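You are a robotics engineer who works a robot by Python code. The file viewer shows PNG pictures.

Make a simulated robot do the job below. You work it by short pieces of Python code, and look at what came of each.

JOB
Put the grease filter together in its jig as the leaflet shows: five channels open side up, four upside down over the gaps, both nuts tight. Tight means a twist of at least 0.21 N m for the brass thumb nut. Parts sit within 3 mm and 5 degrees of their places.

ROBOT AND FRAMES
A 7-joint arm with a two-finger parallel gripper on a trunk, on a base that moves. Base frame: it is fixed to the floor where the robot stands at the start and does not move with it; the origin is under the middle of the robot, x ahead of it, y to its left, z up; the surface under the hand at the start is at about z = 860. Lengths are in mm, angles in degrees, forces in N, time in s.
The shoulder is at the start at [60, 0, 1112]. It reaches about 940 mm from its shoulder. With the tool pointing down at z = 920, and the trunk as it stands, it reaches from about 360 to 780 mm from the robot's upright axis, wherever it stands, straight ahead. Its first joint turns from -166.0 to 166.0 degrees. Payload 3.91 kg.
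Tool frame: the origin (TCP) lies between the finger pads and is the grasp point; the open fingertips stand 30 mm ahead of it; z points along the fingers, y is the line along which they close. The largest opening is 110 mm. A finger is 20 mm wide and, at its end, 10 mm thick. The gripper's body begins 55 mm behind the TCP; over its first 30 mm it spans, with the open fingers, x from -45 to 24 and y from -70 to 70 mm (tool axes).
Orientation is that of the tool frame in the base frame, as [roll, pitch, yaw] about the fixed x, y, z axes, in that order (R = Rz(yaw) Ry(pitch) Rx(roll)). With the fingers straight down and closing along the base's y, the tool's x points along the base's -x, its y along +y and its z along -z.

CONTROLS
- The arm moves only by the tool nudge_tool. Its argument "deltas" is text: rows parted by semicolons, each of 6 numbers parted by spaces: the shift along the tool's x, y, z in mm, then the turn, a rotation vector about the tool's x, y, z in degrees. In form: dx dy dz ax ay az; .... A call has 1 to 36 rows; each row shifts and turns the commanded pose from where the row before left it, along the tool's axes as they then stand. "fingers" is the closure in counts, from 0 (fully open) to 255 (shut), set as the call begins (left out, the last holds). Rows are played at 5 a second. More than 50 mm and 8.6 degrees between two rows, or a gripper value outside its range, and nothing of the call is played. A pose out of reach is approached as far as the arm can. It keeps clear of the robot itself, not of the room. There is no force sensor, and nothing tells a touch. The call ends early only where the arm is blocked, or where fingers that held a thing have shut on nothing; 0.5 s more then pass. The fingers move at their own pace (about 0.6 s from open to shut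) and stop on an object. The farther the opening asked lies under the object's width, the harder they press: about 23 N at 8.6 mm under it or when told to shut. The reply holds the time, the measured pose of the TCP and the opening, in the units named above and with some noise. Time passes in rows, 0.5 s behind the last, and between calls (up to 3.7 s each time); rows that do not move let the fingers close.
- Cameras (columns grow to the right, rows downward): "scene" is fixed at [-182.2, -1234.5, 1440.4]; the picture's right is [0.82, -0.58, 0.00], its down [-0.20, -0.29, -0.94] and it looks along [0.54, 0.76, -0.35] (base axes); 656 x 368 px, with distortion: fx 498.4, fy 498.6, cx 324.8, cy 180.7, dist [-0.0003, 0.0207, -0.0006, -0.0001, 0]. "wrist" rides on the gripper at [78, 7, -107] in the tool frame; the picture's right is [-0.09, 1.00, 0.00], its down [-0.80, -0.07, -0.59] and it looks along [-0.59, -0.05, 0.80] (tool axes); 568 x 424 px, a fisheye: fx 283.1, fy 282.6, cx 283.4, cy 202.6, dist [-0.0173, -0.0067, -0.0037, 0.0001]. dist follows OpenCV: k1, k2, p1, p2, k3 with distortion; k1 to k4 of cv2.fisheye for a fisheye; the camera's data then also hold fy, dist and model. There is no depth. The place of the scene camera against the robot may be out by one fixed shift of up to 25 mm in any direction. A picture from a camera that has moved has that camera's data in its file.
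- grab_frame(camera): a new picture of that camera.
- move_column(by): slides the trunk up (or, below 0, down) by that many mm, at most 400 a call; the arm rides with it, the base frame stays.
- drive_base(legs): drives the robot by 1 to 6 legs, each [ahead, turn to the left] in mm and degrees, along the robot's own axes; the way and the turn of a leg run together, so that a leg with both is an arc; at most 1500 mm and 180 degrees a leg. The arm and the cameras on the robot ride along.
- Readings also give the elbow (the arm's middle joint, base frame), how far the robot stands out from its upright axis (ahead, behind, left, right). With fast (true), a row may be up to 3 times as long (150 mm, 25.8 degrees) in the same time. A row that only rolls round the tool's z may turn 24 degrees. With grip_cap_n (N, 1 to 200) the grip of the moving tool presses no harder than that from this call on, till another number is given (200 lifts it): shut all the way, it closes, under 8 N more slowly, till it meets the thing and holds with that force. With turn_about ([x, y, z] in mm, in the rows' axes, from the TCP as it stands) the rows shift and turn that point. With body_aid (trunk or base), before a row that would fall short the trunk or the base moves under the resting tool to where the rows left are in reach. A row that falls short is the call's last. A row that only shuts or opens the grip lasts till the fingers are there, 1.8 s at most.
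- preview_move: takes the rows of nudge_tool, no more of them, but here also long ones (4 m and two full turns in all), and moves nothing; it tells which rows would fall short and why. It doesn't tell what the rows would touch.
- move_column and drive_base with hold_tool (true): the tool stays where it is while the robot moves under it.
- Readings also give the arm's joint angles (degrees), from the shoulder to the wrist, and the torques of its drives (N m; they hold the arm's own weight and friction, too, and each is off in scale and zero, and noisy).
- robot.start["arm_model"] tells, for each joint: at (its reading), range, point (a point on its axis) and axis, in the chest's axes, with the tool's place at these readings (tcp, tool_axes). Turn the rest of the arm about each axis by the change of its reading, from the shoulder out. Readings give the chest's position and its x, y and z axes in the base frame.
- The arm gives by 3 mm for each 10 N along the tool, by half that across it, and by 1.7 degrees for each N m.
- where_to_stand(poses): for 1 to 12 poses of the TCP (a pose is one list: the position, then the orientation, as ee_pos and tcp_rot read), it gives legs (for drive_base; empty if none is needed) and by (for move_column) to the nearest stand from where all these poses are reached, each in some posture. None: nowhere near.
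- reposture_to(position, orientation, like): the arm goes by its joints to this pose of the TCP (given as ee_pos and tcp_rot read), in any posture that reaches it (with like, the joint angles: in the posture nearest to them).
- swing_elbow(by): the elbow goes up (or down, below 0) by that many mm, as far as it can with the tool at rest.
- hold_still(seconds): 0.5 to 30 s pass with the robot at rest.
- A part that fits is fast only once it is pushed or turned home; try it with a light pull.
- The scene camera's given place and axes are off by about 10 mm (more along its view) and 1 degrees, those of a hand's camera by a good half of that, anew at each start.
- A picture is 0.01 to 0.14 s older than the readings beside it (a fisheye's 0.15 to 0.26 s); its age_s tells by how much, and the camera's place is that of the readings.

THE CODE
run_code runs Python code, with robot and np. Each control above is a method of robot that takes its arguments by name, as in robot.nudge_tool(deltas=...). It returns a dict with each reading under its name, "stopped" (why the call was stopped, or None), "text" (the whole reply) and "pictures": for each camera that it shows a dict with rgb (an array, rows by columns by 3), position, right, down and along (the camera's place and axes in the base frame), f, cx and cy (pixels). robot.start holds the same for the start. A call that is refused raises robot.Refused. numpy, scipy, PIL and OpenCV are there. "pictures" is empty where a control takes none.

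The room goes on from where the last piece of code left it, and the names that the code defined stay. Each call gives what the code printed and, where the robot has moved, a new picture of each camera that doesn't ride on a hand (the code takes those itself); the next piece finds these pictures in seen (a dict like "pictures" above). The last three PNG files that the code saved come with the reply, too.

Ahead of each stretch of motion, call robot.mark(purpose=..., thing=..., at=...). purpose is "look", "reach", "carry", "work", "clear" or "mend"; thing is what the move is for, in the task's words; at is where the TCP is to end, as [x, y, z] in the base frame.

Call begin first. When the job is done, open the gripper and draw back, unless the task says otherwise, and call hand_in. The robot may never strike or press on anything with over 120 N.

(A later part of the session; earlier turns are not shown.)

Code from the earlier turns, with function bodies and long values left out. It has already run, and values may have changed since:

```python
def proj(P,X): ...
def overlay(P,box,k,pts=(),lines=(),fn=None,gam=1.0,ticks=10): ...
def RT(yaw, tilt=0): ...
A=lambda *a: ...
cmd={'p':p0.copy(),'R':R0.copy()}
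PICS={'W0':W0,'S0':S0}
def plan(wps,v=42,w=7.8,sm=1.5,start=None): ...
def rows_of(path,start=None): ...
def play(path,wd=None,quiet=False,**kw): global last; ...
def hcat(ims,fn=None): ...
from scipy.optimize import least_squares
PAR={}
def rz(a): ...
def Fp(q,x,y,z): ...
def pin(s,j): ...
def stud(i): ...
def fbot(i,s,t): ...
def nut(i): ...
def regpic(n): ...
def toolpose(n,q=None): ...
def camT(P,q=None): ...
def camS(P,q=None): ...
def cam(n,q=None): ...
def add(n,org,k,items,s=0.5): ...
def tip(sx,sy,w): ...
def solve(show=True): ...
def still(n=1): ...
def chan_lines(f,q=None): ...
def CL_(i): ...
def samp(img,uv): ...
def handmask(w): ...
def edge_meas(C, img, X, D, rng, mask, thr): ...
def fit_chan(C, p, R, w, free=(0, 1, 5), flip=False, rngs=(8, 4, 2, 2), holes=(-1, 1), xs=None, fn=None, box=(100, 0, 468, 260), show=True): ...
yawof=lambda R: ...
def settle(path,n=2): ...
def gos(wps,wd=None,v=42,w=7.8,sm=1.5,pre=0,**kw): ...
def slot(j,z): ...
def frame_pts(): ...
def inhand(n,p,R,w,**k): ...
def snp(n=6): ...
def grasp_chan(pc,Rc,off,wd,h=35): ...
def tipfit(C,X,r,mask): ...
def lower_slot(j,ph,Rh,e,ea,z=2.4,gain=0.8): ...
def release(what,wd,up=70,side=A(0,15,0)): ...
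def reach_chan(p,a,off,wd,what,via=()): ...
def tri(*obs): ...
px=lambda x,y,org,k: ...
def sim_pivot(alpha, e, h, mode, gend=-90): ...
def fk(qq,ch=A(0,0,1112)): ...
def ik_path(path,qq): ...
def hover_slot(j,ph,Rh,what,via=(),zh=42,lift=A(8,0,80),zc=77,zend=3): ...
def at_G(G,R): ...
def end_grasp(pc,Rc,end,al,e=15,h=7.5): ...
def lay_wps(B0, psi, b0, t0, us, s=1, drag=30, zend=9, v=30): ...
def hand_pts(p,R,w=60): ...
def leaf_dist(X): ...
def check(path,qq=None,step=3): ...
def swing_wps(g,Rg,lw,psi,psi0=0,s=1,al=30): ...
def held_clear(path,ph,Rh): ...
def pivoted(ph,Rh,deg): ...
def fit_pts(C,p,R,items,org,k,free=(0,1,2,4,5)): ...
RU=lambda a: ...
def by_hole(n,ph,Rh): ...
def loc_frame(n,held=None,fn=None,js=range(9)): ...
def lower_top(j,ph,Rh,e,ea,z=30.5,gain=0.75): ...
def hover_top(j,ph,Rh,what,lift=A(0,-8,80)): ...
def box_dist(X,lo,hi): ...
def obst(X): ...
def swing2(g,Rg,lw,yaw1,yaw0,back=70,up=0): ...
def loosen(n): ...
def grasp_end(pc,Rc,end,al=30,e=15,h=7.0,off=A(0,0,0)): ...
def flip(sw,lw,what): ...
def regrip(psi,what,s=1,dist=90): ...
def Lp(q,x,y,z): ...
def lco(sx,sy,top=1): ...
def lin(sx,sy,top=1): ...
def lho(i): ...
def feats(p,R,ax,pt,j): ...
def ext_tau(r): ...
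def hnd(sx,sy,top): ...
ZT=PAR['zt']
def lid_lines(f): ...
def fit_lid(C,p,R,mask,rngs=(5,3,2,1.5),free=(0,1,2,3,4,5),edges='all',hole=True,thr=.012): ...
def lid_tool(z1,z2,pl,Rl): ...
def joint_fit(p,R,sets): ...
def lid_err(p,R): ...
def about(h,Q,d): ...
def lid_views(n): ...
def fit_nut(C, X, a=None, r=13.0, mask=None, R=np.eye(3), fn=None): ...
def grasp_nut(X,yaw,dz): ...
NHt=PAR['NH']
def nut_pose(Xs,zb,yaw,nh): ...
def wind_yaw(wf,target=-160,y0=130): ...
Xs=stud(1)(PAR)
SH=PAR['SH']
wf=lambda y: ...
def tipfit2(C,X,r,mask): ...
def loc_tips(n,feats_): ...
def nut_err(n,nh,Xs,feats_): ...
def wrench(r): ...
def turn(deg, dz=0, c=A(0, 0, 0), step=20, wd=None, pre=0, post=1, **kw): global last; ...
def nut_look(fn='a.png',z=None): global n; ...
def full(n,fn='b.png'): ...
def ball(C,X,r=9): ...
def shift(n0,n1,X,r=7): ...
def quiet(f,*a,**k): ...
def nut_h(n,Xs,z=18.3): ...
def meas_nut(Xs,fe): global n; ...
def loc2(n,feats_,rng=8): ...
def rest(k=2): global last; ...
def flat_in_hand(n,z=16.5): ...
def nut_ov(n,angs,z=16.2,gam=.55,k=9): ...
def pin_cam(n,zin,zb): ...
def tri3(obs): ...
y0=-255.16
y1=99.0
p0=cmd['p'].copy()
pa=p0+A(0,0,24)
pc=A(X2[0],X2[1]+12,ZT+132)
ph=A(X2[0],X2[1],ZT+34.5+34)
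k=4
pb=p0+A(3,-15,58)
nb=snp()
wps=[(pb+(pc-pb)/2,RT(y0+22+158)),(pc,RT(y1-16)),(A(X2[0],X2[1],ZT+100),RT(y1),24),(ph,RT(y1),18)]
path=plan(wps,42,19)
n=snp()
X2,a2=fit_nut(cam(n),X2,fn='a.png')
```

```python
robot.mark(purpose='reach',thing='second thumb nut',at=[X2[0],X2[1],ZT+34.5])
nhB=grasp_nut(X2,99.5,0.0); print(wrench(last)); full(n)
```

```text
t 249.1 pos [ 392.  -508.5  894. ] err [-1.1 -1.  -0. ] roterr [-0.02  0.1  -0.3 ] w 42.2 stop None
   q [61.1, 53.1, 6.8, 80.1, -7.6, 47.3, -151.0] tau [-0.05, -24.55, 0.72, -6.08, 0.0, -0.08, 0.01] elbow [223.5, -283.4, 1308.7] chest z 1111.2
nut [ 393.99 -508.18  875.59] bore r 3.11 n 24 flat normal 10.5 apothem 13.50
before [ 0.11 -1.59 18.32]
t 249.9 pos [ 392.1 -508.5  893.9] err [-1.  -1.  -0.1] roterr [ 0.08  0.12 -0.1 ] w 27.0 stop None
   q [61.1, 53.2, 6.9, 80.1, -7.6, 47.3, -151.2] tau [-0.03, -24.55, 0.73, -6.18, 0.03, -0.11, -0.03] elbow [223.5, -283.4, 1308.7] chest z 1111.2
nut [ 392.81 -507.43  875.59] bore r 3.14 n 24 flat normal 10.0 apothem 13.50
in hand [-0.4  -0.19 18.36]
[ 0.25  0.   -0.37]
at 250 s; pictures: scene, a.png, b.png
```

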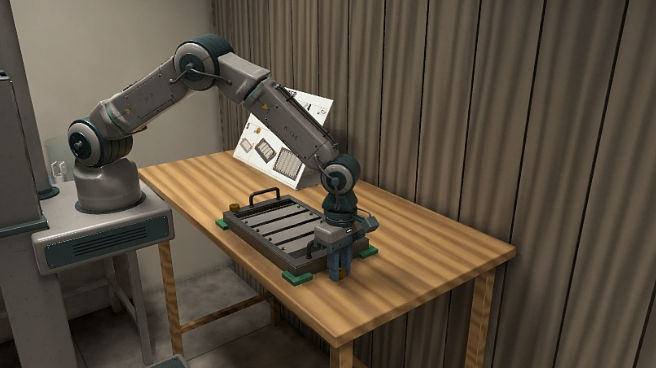

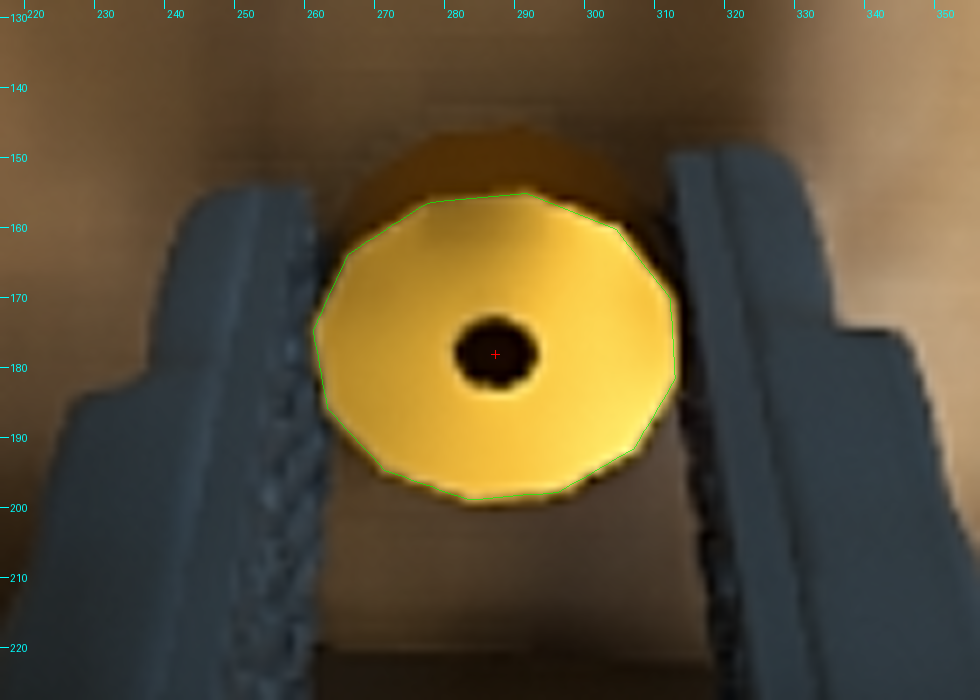

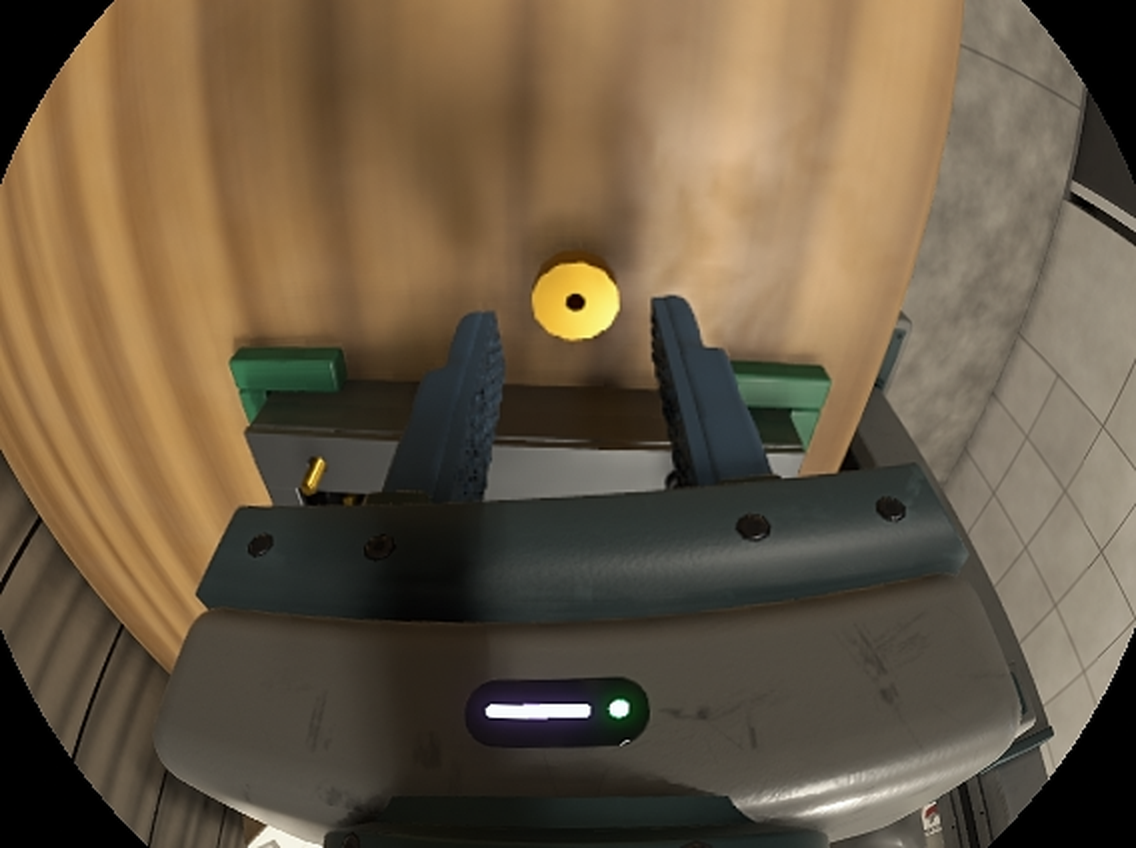

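```python
Xs1=Xs.copy(); Xs=stud(2)(PAR).copy()
wf=lambda y:[(cmd['p']+A(3,0,45),cmd['R'],25),(nut_pose(Xs,SH+42,y,nhB)[0]+A(-35,-35,0),RT(y-6)),(nut_pose(Xs,SH+42,y,nhB)[0]+A(-4,-4,0),RT(y),30),(*nut_pose(Xs,SH+31,y,nhB),14)]
yw=wind_yaw(wf,-160,118)
robot.mark(purpose='carry',thing='second thumb nut',at=nut_pose(Xs,40,yw,nhB)[0].tolist())
gos(wf(yw)); print(last["joints allow a turn about the tool's z of"])
n=snp(10); nH=n; C=cam(n); tp,tR=toolpose(n); Y,a=fit_nut(C,tp+tR@nhB); print(tR.T@(Y-tp))
overlay(C,(215,100,365,210),7,pts=frame_pts()+[Xs-A(0,0,14.5)],fn='a.png',gam=.7); full(n)
```

```text
120.717759250906 [  54.   48.   13.   76.  -11.   57. -160.    0.] [  61.   52.   13.   80.   -7.   58. -151.    0.]
t 252.0 pos [ 486.  -450.1  975.5] err [-0.7 -1.2  1. ] roterr [-0.05  0.09 -0.22] w 27.0 stop None
   q [54.3, 48.1, 13.2, 75.7, -11.9, 57.4, -159.6] tau [0.56, -24.81, 1.38, -6.86, 0.04, -0.05, 0.01] elbow [247.3, -246.4, 1337.5] chest z 1111.2
[360.0, -30.0]
nut [ 486.05 -448.98  957.13] bore r 3.12 n 24 flat normal 1.0 apothem 13.50
[-0.33 -0.13 18.36]
at 252 s; pictures: scene, a.png, b.png
```

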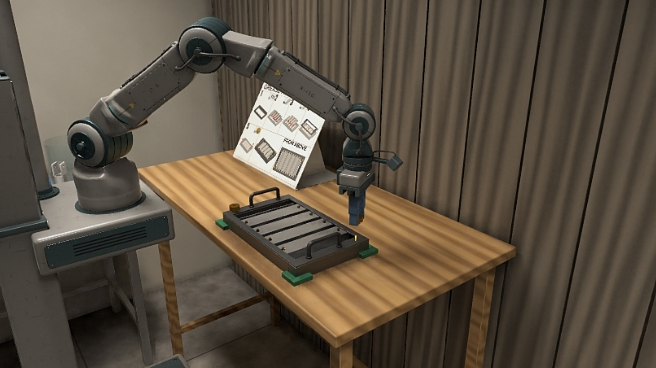

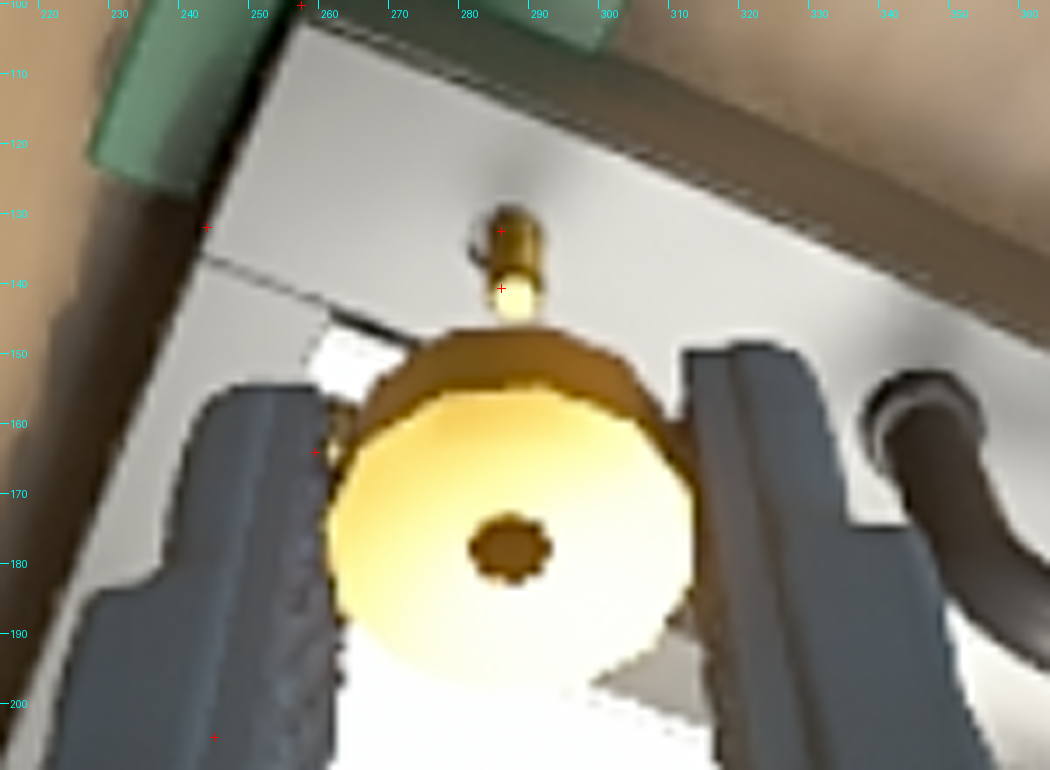

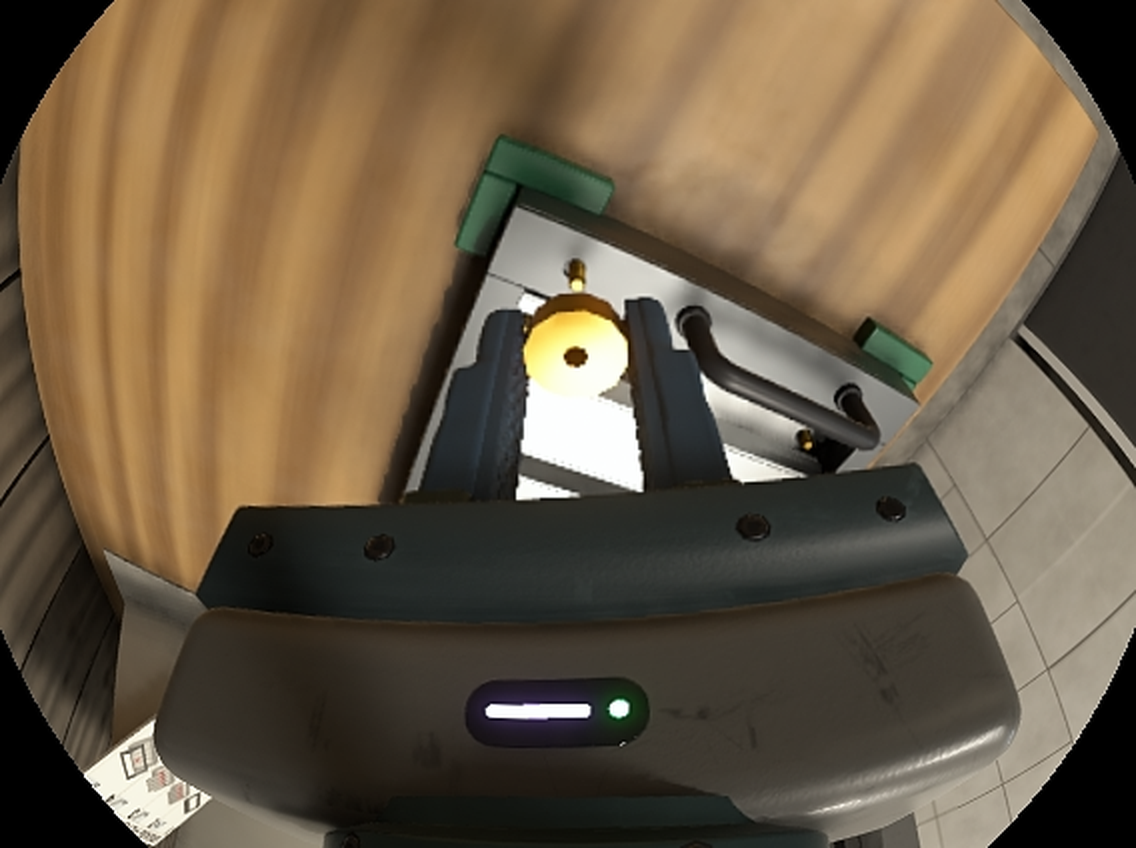

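```python
def loc_pts(n,obs):
    keys=[n+'_'+k for k in ('tx','ty','tz','rx','ry','rz')]; X=np.array([o[0] for o in obs]); uv=np.array([o[1] for o in obs])
    def res(v):
        q=dict(PAR); q.update(zip(keys,v)); return np.r_[((proj(cam(n,q),X)-uv)/.25).ravel(),v/A(1.5,1.5,.8,.1,.1,.2)]
    so=least_squares(res,np.zeros(6)); PAR.update(zip(keys,so.x)); print(n,so.x,so.fun[:-6]*.25,'tool - cmd',toolpose(n)[0]-PICS[n]['cp'])
loc_pts(nH,[(Xs,(288.1,142.1))])
C=cam(nH); Xp=pin(-1,8)(PAR); up=tipfit2(C,Xp,2.25,None); print(up,proj(C,Xp))
hcat([overlay(C,(276,124,300,150),24,pts=[Xs,Xs-A(0,0,14.5)],ticks=5),overlay(C,(392,208,416,234),24,pts=[Xp],ticks=5)]).save('a.png')
```

```text
W105 [ 1.61 -0.28 -0.13 -0.   -0.01 -0.  ] [-0.03 -0.02] tool - cmd [ 1.02 -0.69  0.9 ]
[403.75 222.25] [403.8  222.05]
at 252 s; pictures: a.png
```

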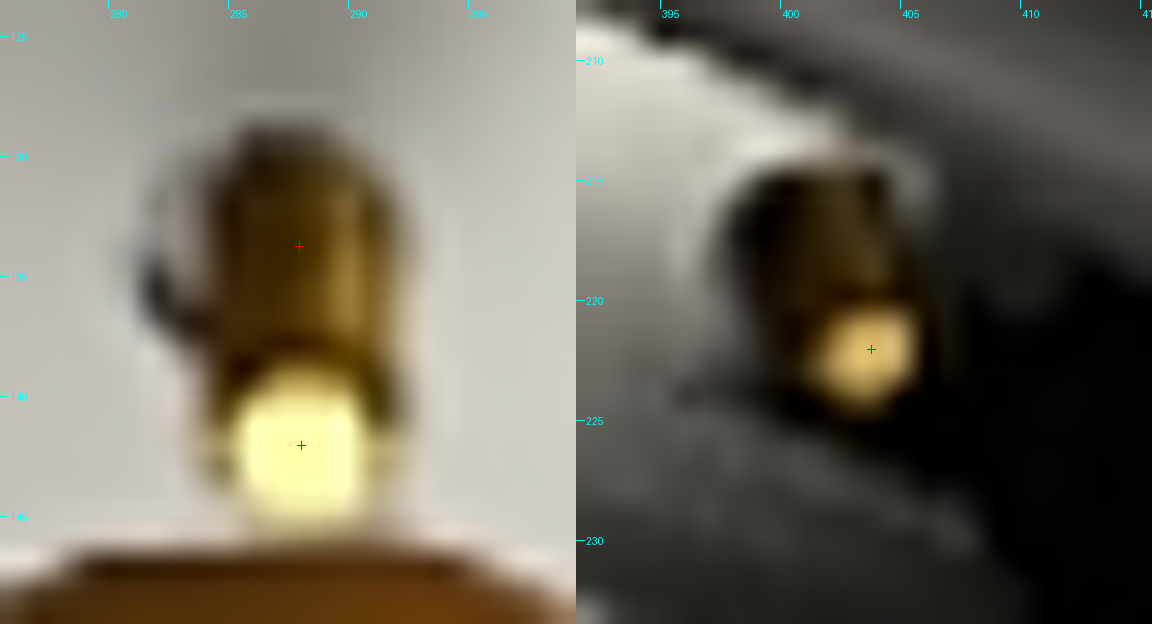

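```python
loc_pts(nH,[(Xs,(288.0,142.0)),(Xp,up)])
nhB=A(-0.35,-0.14,18.36); tp,tR=toolpose(nH); e=tp+tR@(nhB+A(0,0,NHt))-Xs; print(e)
Rf=rz(PAR['fa']); ex_,ey_=Rf[:,0],Rf[:,1]
EDG=[(np.array([Fp(PAR,PAR['FW'],y,35) for y in np.linspace(-170,-100,36)]),ey_,-ex_),(np.array([Fp(PAR,x,-PAR['FL'],35) for x in np.linspace(98,0,50)]),ex_,ey_)]
def edge_fit(n,offs=None,sig=A(1.5,1.5,.8,.08,.08,.3)):
    keys=[n+'_'+k for k in ('tx','ty','tz','rx','ry','rz')]; mask=handmask(PICS[n]['w']); img=PICS[n]['rgb'][...,2]
    v=np.array([PAR.get(k,0) for k in keys],float); o=np.zeros(2) if offs is None else offs
    for rng in (4,2,1.5):
        C=cam(n); M=[edge_meas(C,img,X+o[i]*d,(t,d),rng,mask,6) for i,(X,t,d) in enumerate(EDG)]; u=tipfit2(C,Xp,2.25,mask)
        def res(x):
            q=dict(PAR); oo=o
            if offs is None: oo=x
            else: q.update(zip(keys,x))
            Cq=cam(n,q); r=np.concatenate([((proj(Cq,X[ok]+oo[i]*d)-m[ok])*nn[ok]).sum(1)/.7 for i,((X,t,d),(m,nn,ok)) in enumerate(zip(EDG,M))])
            if offs is None: return r
            return np.r_[r,(proj(Cq,Xp)-u)/.25 if u is not None else [],x/sig]
        so=least_squares(res,o if offs is None else v,loss='soft_l1')
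        if offs is None: o=so.x
        else: v=so.x; PAR.update(zip(keys,v))
    print(n,'edges',[m[2].sum() for m in M],'pin',u is not None,'rms %.2f'%(.7*np.sqrt(np.mean(so.fun**2))),so.x,'tool - cmd',toolpose(n)[0]-PICS[n]['cp']); return o
OFF=edge_fit(nH)
g=cmd['p']-e+A(0,0,2.5)
gos([(g+A(0,0,10),cmd['R'],14),(g,cmd['R'],7)])
n=snp(10); PAR.update({n+'_tx':1.5,n+'_ty':-.3}); edge_fit(n,OFF); tp,tR=toolpose(n); e=tp+tR@(nhB+A(0,0,NHt))-Xs; print('e',e)
overlay(cam(n),(200,60,480,260),4,pts=frame_pts(),lines=[X+OFF[i]*d for i,(X,t,d) in enumerate(EDG)],fn='a.png',gam=.7,ticks=20)
```

```text
W105 [ 1.47 -0.18 -0.31 -0.01 -0.03  0.05] [-0.02  0.02 -0.01 -0.06] tool - cmd [ 0.88 -0.58  0.72]
[ 0.85 -0.69 31.71]
W105 edges [29, 50] pin True rms 0.14 [-1.19  0.41] tool - cmd [ 0.88 -0.58  0.72]
t 253.5 pos [ 485.  -448.6  944.5] err [-0.9 -0.4 -0.8] roterr [-0.05  0.09 -0.22] w 27.0 stop None
   q [54.1, 50.3, 12.9, 76.9, -12.5, 54.0, -159.0] tau [0.3, -25.41, 1.28, -7.12, 0.03, 0.0, 0.04] elbow [252.0, -249.2, 1321.6] chest z 1111.2
W106 edges [20, 34] pin False rms 0.35 [ 1.05  0.18  0.01 -0.   -0.01 -0.11] tool - cmd [0.71 0.23 0.05]
e [-0.19  0.81  1.83]
at 254 s; pictures: scene, a.png
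```

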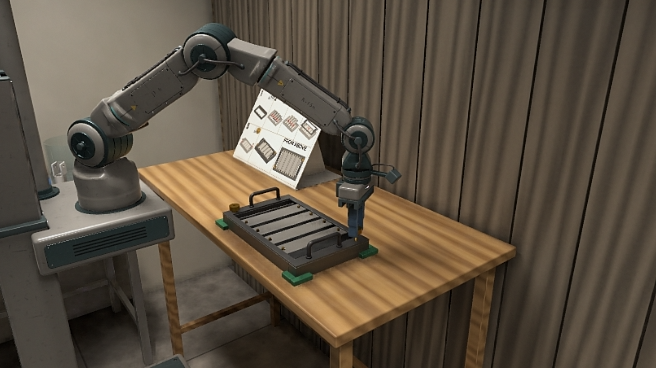

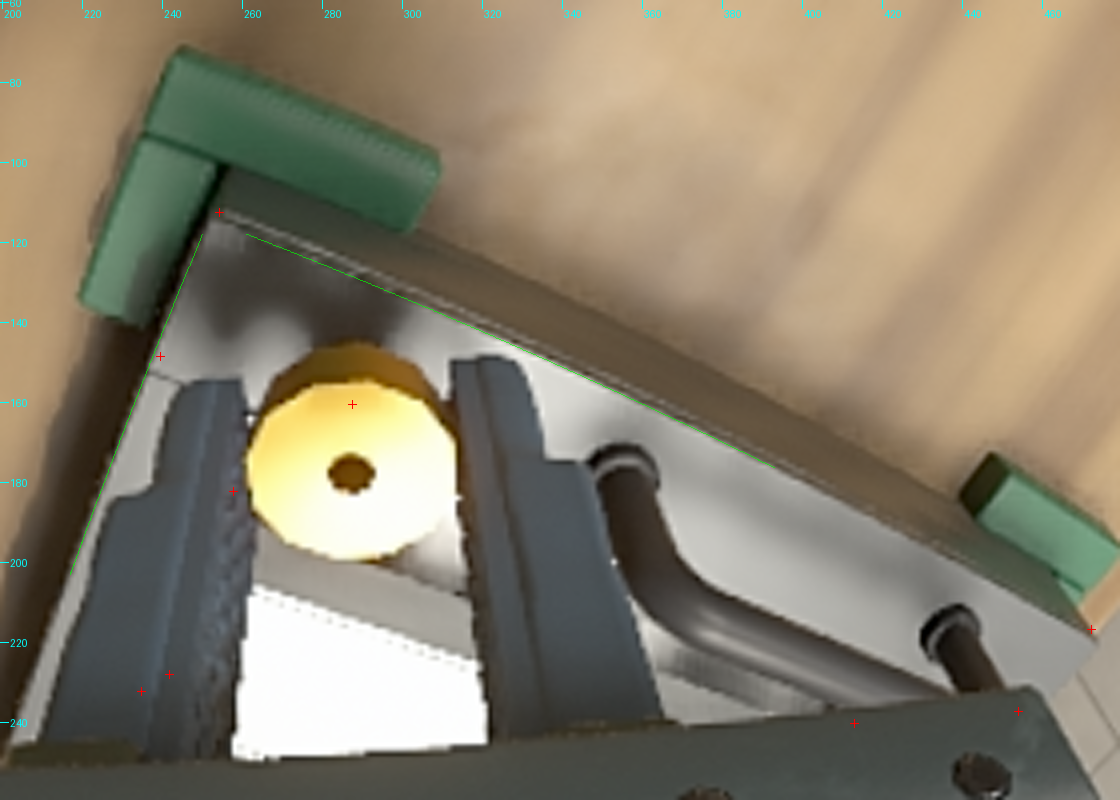

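```python
def look2(z=18.36,fn='a.png'):
    global n
    n=snp(8); PAR.update({n+'_tx':1.2,n+'_ty':0}); edge_fit(n,OFF); tp,tR=toolpose(n); e=tp+tR@(nhB+A(0,0,NHt))-Xs; print('e',e); Z=nut_h(n,Xs,z)
    overlay(cam(n),(200,60,480,260),4,lines=[X+OFF[i]*d for i,(X,t,d) in enumerate(EDG)],fn=fn,gam=.7,ticks=20); return Z[2]-NHt-ZT
p0=cmd['p'].copy(); d=A(0.15,-0.7,0); g=A(p0[0],p0[1],933.2)+d
robot.mark(purpose='carry',thing='second thumb nut',at=g.tolist())
gos([(p0+d+A(0,0,-.6),cmd['R'],2),(p0+d+A(0,0,-6),cmd['R'],3)]); F=wrench(last); print(F); zb=look2()
if F[2]<5 and zb<47.5:
    gos([(g,cmd['R'],3)]); print(wrench(last)); zb=look2(fn='b.png')
```

```text
t 254.9 pos [ 485.5 -448.9  937.8] err [-0.5  0.  -1.5] roterr [-0.05  0.09 -0.22] w 27.0 stop None
   q [54.1, 50.9, 12.8, 76.8, -12.6, 53.5, -159.0] tau [0.01, -24.2, 1.36, -7.0, 0.01, -0.03, 0.0] elbow [249.7, -255.3, 1321.6] chest z 1111.2
[ 0.49 -0.07 -0.42]
W107 edges [18, 32] pin False rms 0.46 [ 1.13  0.34  0.03  0.   -0.01 -0.07] tool - cmd [ 0.74  0.66 -0.36]
e [-0.01  0.55 -4.58]
W107 nut bottom above table 45.69 off axis [0.23 0.11] in hand [ 0.15 -0.09 17.61] flat 1.0
t 256.2 pos [ 485.4 -448.5  933.7] err [-0.6  0.4  0.5] roterr [-0.14  0.04 -0.22] w 27.0 stop None
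   q [54.1, 51.3, 12.8, 77.0, -12.7, 53.0, -158.9] tau [0.31, -22.76, 0.86, -5.26, -0.01, 0.42, 0.06] elbow [256.4, -255.7, 1319.9] chest z 1111.2
[ 2.17 -1.18  1.7 ]
W108 edges [16, 26] pin False rms 0.33 [ 0.49  0.65  0.06  0.   -0.01 -0.02] tool - cmd [0.26 0.61 0.3 ]
e [-0.48  0.46 -9.96]
W108 nut bottom above table 40.42 off axis [-0.18 -0.09] in hand [ 0.29 -0.08 17.49] flat 1.5
at 256 s; pictures: scene, a.png, b.png
```

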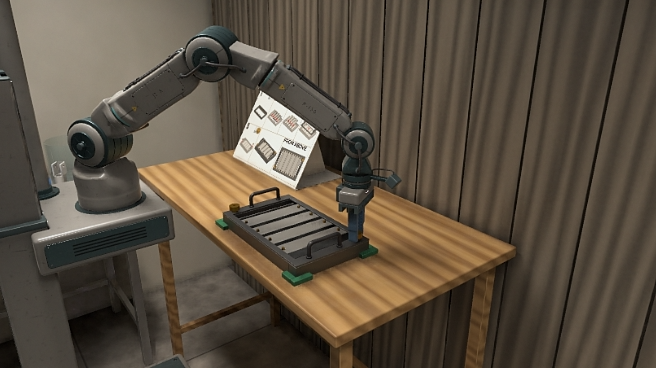

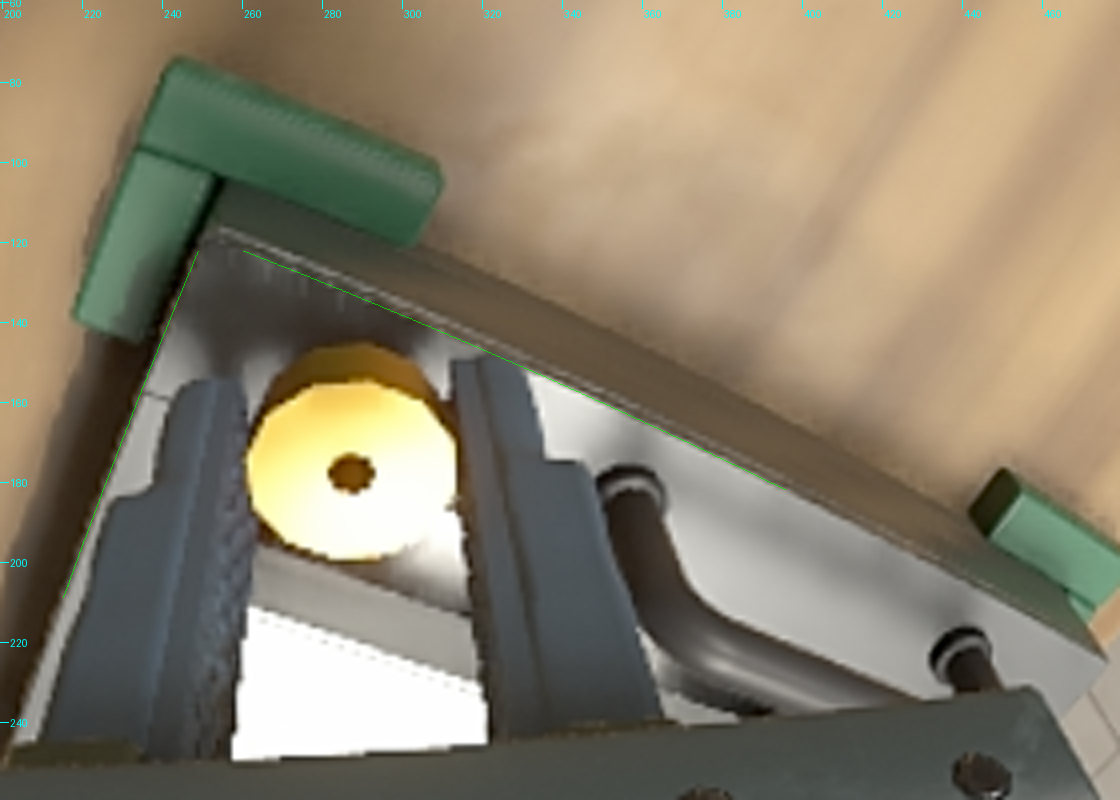

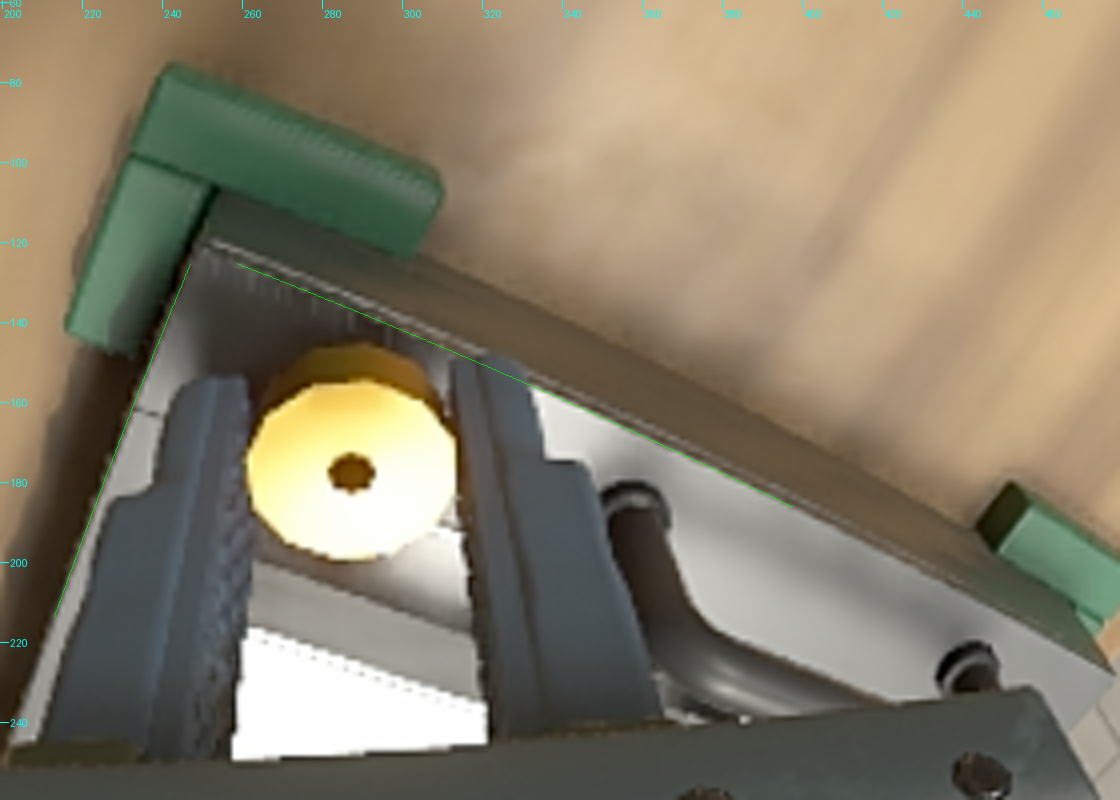

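```python
cN=A(-0.35,-0.14,0); print(last["joints allow a turn about the tool's z of"])
pv=robot.preview_move(deltas='; '.join(['0 0 0.06 0 0 20']*18))['text']; print(pv); assert pv.startswith('every')
robot.mark(purpose='work',thing='second thumb nut',at=(cmd['p']-A(0,0,1.2)).tolist())
turn(360,1.2,cN,step=18,post=2); zb=look2(); print(flat_in_hand(n,17.5))
```

```text
[360.0, -40.0]
every row is in reach
t 260.7 pos [ 485.8 -450.1  933.2] err [-0.2 -1.2  1.2] roterr [-0.27  0.07  0.08] w 27.0 stop None
   q [15.2, 66.9, -60.4, 77.0, 58.8, 69.0, 159.1] tau [0.01, -20.95, -6.26, -3.33, -0.01, -0.06, 0.08] elbow [397.8, -126.5, 1242.9] chest z 1112.0
   roll left [10.0, -360.0] force [ 0.25 -0.15  3.71]
W109 edges [16, 23] pin False rms 0.49 [ 0.5   0.61  0.06  0.   -0.02  0.71] tool - cmd [0.25 0.25 0.84]
e [ -0.46   0.07 -10.63]
W109 nut bottom above table 39.52 off axis [-0.29 -0.14] in hand [-0.04 -0.16 17.72] flat 2.0
5.0
at 261 s; pictures: scene, a.png
```

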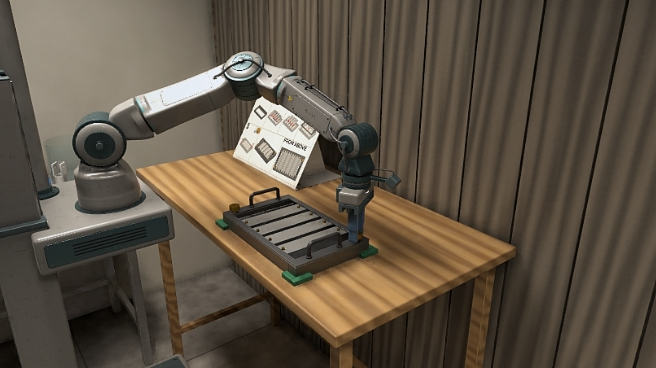

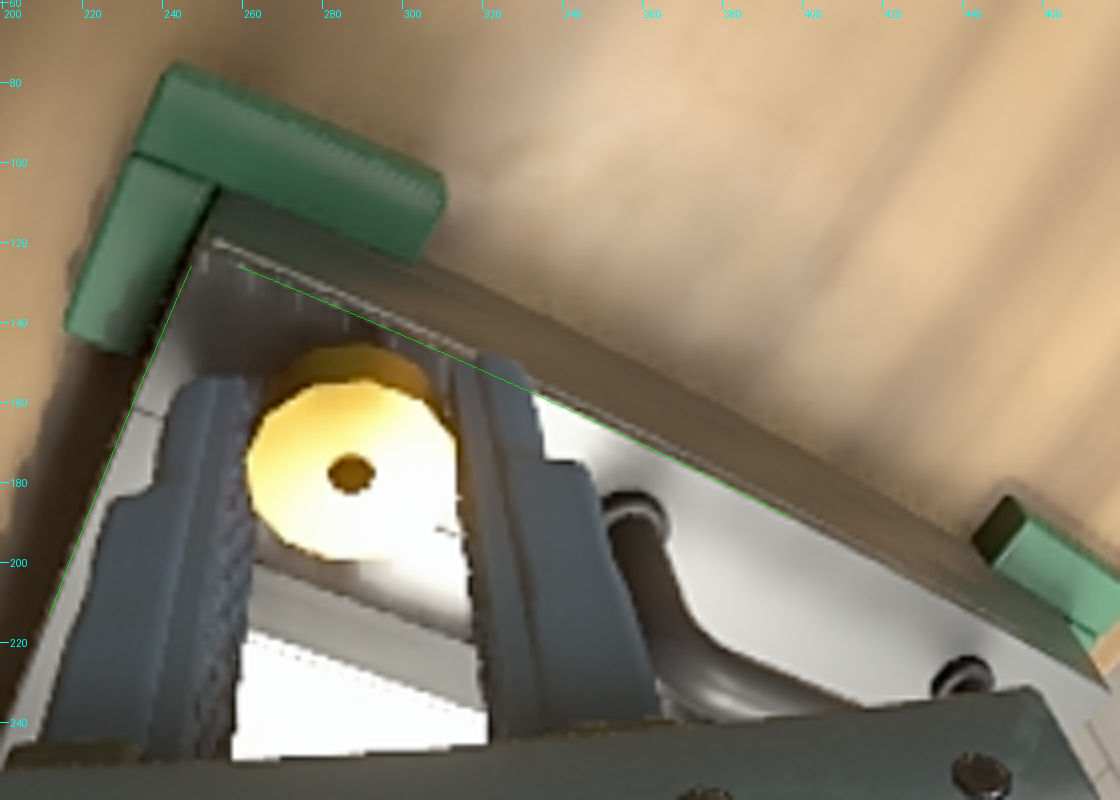

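```python
robot.mark(purpose='work',thing='second thumb nut',at=(cmd['p']-A(0,0,1.4)).tolist())
NN=[]
for i in range(2):
    turn(-360,-0.3,cN,step=24,wd=40,pre=1,post=0)
    assert last["joints allow a turn about the tool's z of"][0]>=360
    turn(360,1.0,cN,step=20,wd=0,pre=2,post=2); zb=look2(17); print(flat_in_hand(n,17)); NN.append(n)
hcat([overlay(cam(k),(255,140,320,210),7,gam=1.3) for k in ['W109']+NN]).save('b.png')
```

```text
t 264.7 pos [ 485.4 -448.9  931.5] err [-0.6  0.  -0.8] roterr [-0.51  0.28  0.18] w 39.9 stop None
   q [53.8, 51.5, 12.3, 77.0, -12.6, 52.5, -159.2] tau [0.6, -24.29, 1.44, -6.66, 0.03, -0.14, 0.0] elbow [255.8, -253.2, 1319.4] chest z 1112.1
   roll left [360.0, -40.0] force [ 0.26  0.17 -0.03]
t 269.5 pos [ 485.5 -450.6  928.8] err [-0.5 -1.7 -2.5] roterr [-0.05  0.09 -0.02] w 27.0 stop None
   q [15.2, 67.4, -60.7, 76.7, 59.2, 69.4, 159.1] tau [-1.86, -23.36, -6.07, -3.73, 0.35, 0.24, 0.08] elbow [396.6, -125.1, 1241.2] chest z 1110.1
   roll left [10.0, -360.0] force [-1.19 -2.    0.56]
W110 edges [14, 22] pin False rms 0.37 [ 1.2   0.88  0.08  0.   -0.01  0.15] tool - cmd [ 0.62 -0.03 -1.07]
e [ -0.14  -0.11 -13.23]
W110 nut bottom above table 38.93 off axis [-0.12 -0.06] in hand [-0.4  -0.17 15.71] flat 28.5
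-1.5
t 273.4 pos [ 485.2 -451.3  929.4] err [-0.8 -2.4 -2.2] roterr [-0.39 -0.12  0.18] w 39.7 stop None
   q [53.9, 51.7, 12.2, 77.1, -12.3, 52.2, -159.4] tau [0.32, -24.28, 1.09, -6.37, 0.08, -0.05, 0.05] elbow [254.6, -256.6, 1319.6] chest z 1110.7
   roll left [360.0, -40.0] force [ 0.52 -0.19  0.05]
t 278.2 pos [ 484.7 -450.2  926.8] err [-1.3 -1.3 -3.8] roterr [-0.14  0.04 -0.12] w 27.0 stop None
   q [15.0, 68.1, -61.4, 76.8, 60.2, 69.6, 158.8] tau [-0.26, -23.25, -6.57, -3.65, 0.22, -0.23, -0.01] elbow [398.0, -124.7, 1239.1] chest z 1110.7
   roll left [10.0, -360.0] force [-0.9   0.21  1.31]
W111 edges [14, 26] pin False rms 0.43 [ 0.93  0.24  0.02  0.   -0.01  0.11] tool - cmd [ 0.34 -0.17 -2.09]
e [ -0.38  -0.28 -14.95]
W111 nut bottom above table 37.72 off axis [-0.44 -0.21] in hand [-0.43 -0.11 15.2 ] flat 0.5
-5.0
at 278 s; pictures: scene, a.png, b.png
```

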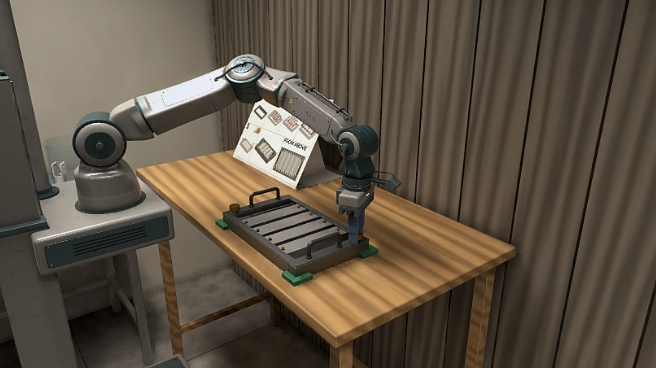

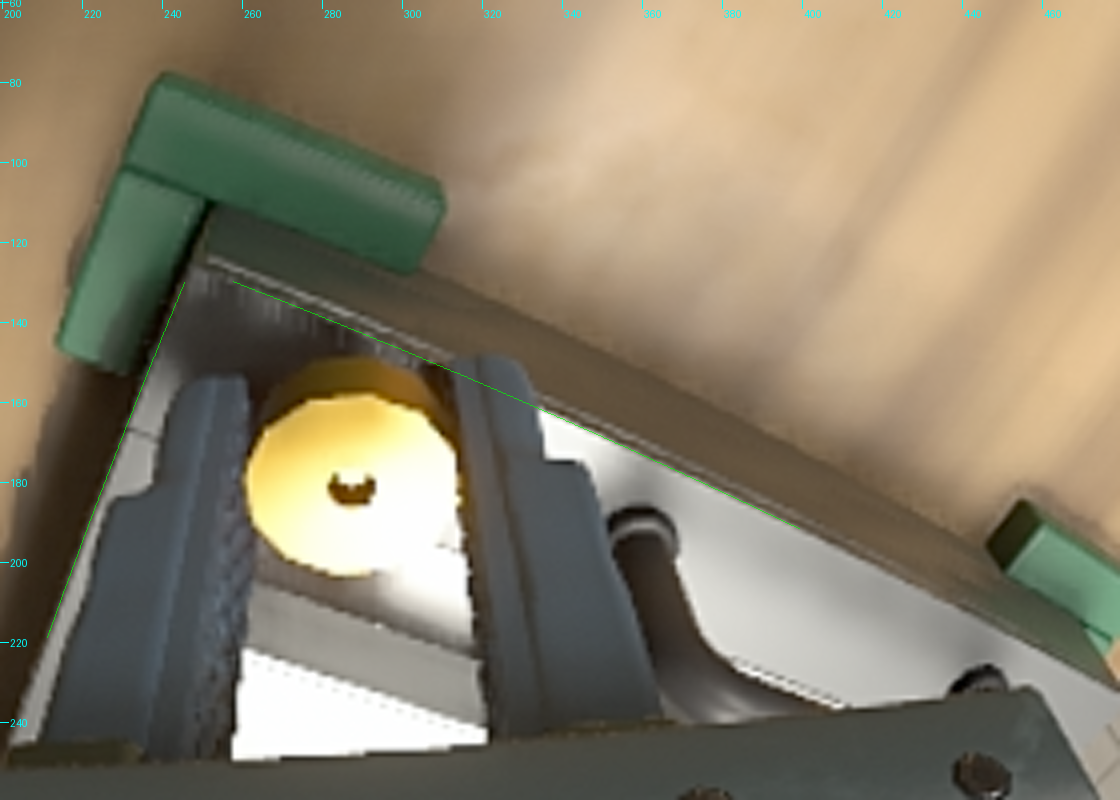

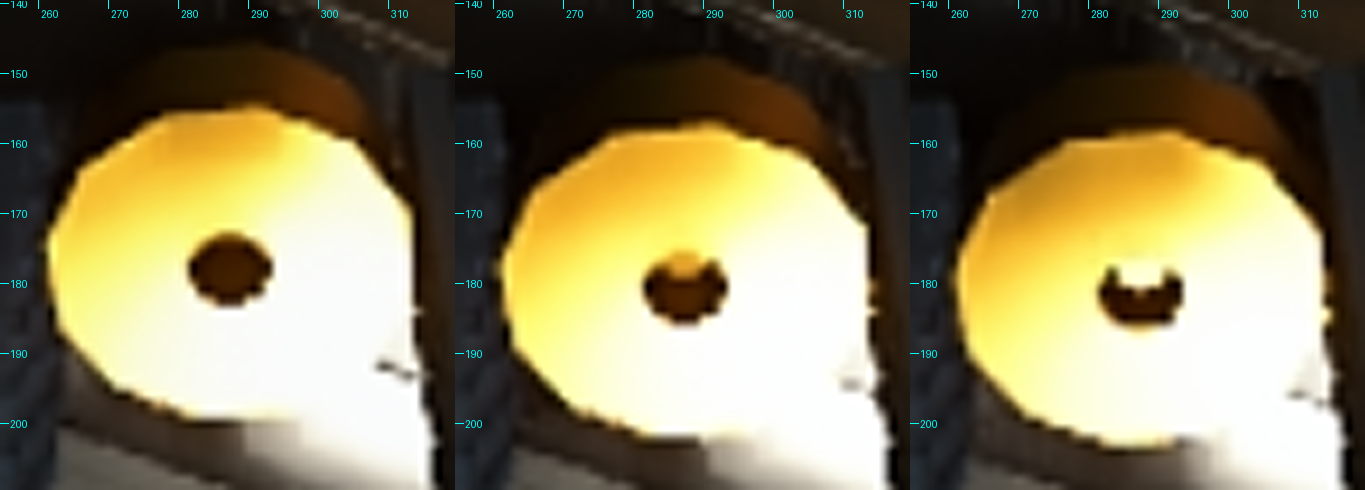

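```python
robot.mark(purpose='work',thing='second thumb nut',at=(cmd['p']+A(0,0,1)).tolist())
turn(-360,-2.0,cN,step=24,wd=40,pre=1,post=0)
turn(360,1.0,cN,step=20,wd=0,pre=2,post=2); zb=look2(17); print(flat_in_hand(n,17)); NN.append(n)
hcat([overlay(cam(k),(255,140,320,210),7,gam=1.3) for k in NN]).save('b.png')
```

```text
t 282.2 pos [ 484.9 -450.   926.8] err [-1.1 -1.1 -5.8] roterr [-0.14  0.03  0.18] w 40.2 stop None
   q [53.2, 51.8, 11.0, 76.9, -11.1, 52.2, -160.2] tau [0.17, -24.59, 0.59, -6.39, 0.05, -0.14, 0.05] elbow [259.2, -253.6, 1319.6] chest z 1110.5
   roll left [360.0, -40.0] force [ 0.39  0.19 -0.  ]
t 286.9 pos [ 485.1 -450.1  927.2] err [-0.9 -1.2 -4.4] roterr [ 0.09  0.05 -0.02] w 26.8 stop None
   q [15.2, 68.0, -61.0, 76.6, 59.9, 69.6, 158.9] tau [-0.15, -23.72, -7.33, -4.32, 0.14, -0.06, 0.09] elbow [397.1, -124.7, 1239.1] chest z 1110.3
   roll left [10.0, -360.0] force [-0.44 -0.24 -0.77]
W112 edges [14, 22] pin False rms 0.68 [ 0.56 -0.16 -0.03 -0.   -0.02  0.69] tool - cmd [ 0.   -0.77 -2.99]
e [ -0.74  -0.81 -14.86]
W112 nut bottom above table 37.32 off axis [-0.96 -0.47] in hand [-0.78 -0.13 15.7 ] flat 1.0
-1.5
at 287 s; pictures: scene, a.png, b.png
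```

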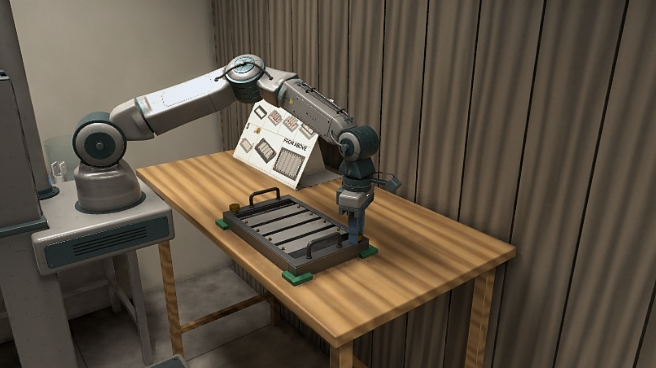

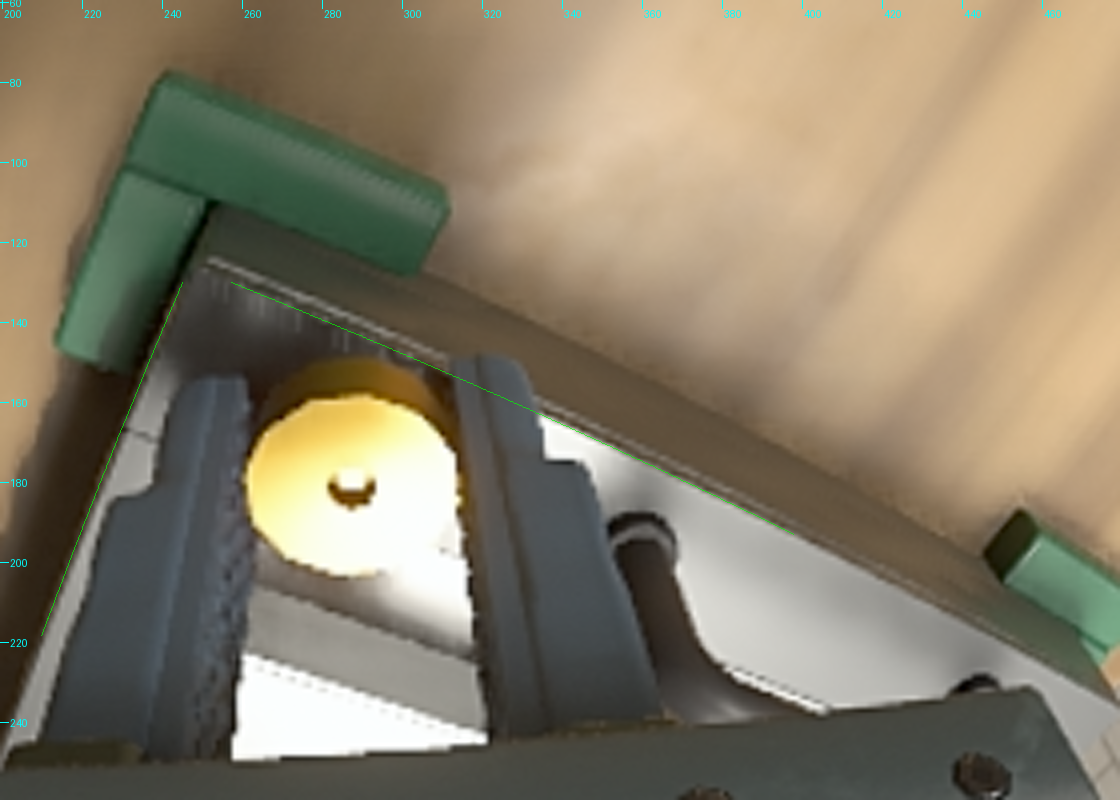

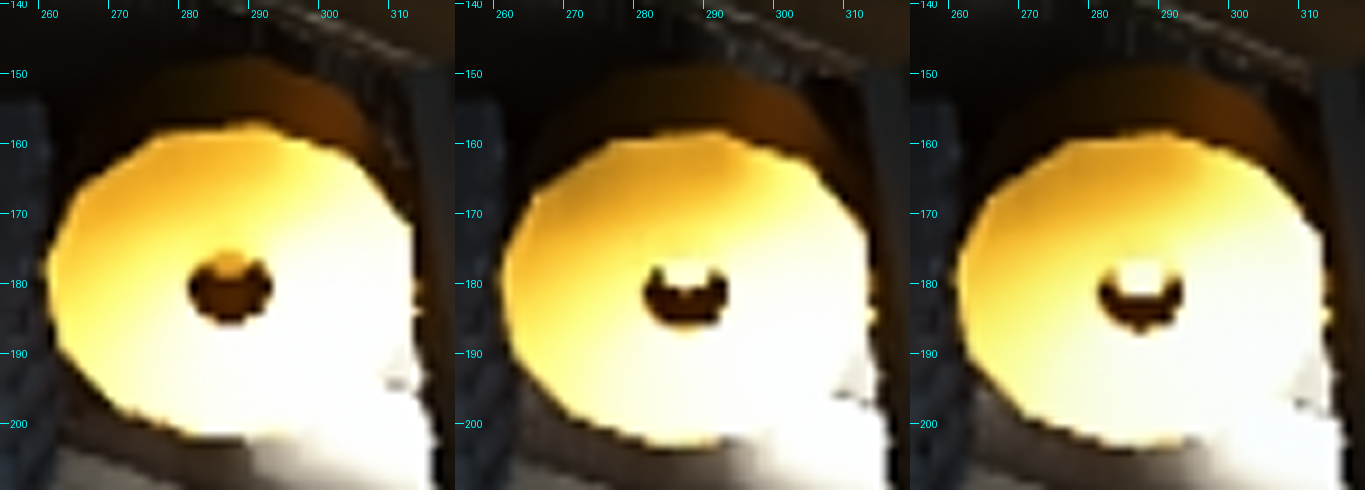

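```python
cmd['p'][2]-=4.0
robot.mark(purpose='work',thing='second thumb nut',at=(cmd['p']+A(0,0,2)).tolist())
turn(-360,-3.0,cN,step=24,wd=40,pre=1,post=2); zb=look2(17); print(flat_in_hand(n,17)); NN.append(n)
hcat([overlay(cam(k),(255,140,320,210),7,gam=1.3) for k in NN[-3:]]).save('b.png')
```

```text
t 291.1 pos [ 484.5 -451.2  928.9] err [-1.5 -2.3 -1.7] roterr [-0.22 -0.02  0.18] w 40.2 stop None
   q [52.7, 51.6, 10.4, 76.9, -10.5, 52.3, -160.7] tau [0.2, -24.54, 1.01, -6.62, 0.06, -0.06, 0.03] elbow [259.8, -252.1, 1317.1] chest z 1110.2
   roll left [360.0, -40.0] force [ 0.43 -0.14 -0.42]
W113 edges [7, 27] pin False rms 0.43 [ 2.23  1.88  0.12  0.   -0.    0.06] tool - cmd [ 1.47  0.59 -1.  ]
e [  0.73   0.43 -13.87]
W113 nut bottom above table 36.52 off axis [-0.19 -0.1 ] in hand [-0.34  0.95 17.49] flat 3.0
-0.5
at 291 s; pictures: scene, a.png, b.png
```

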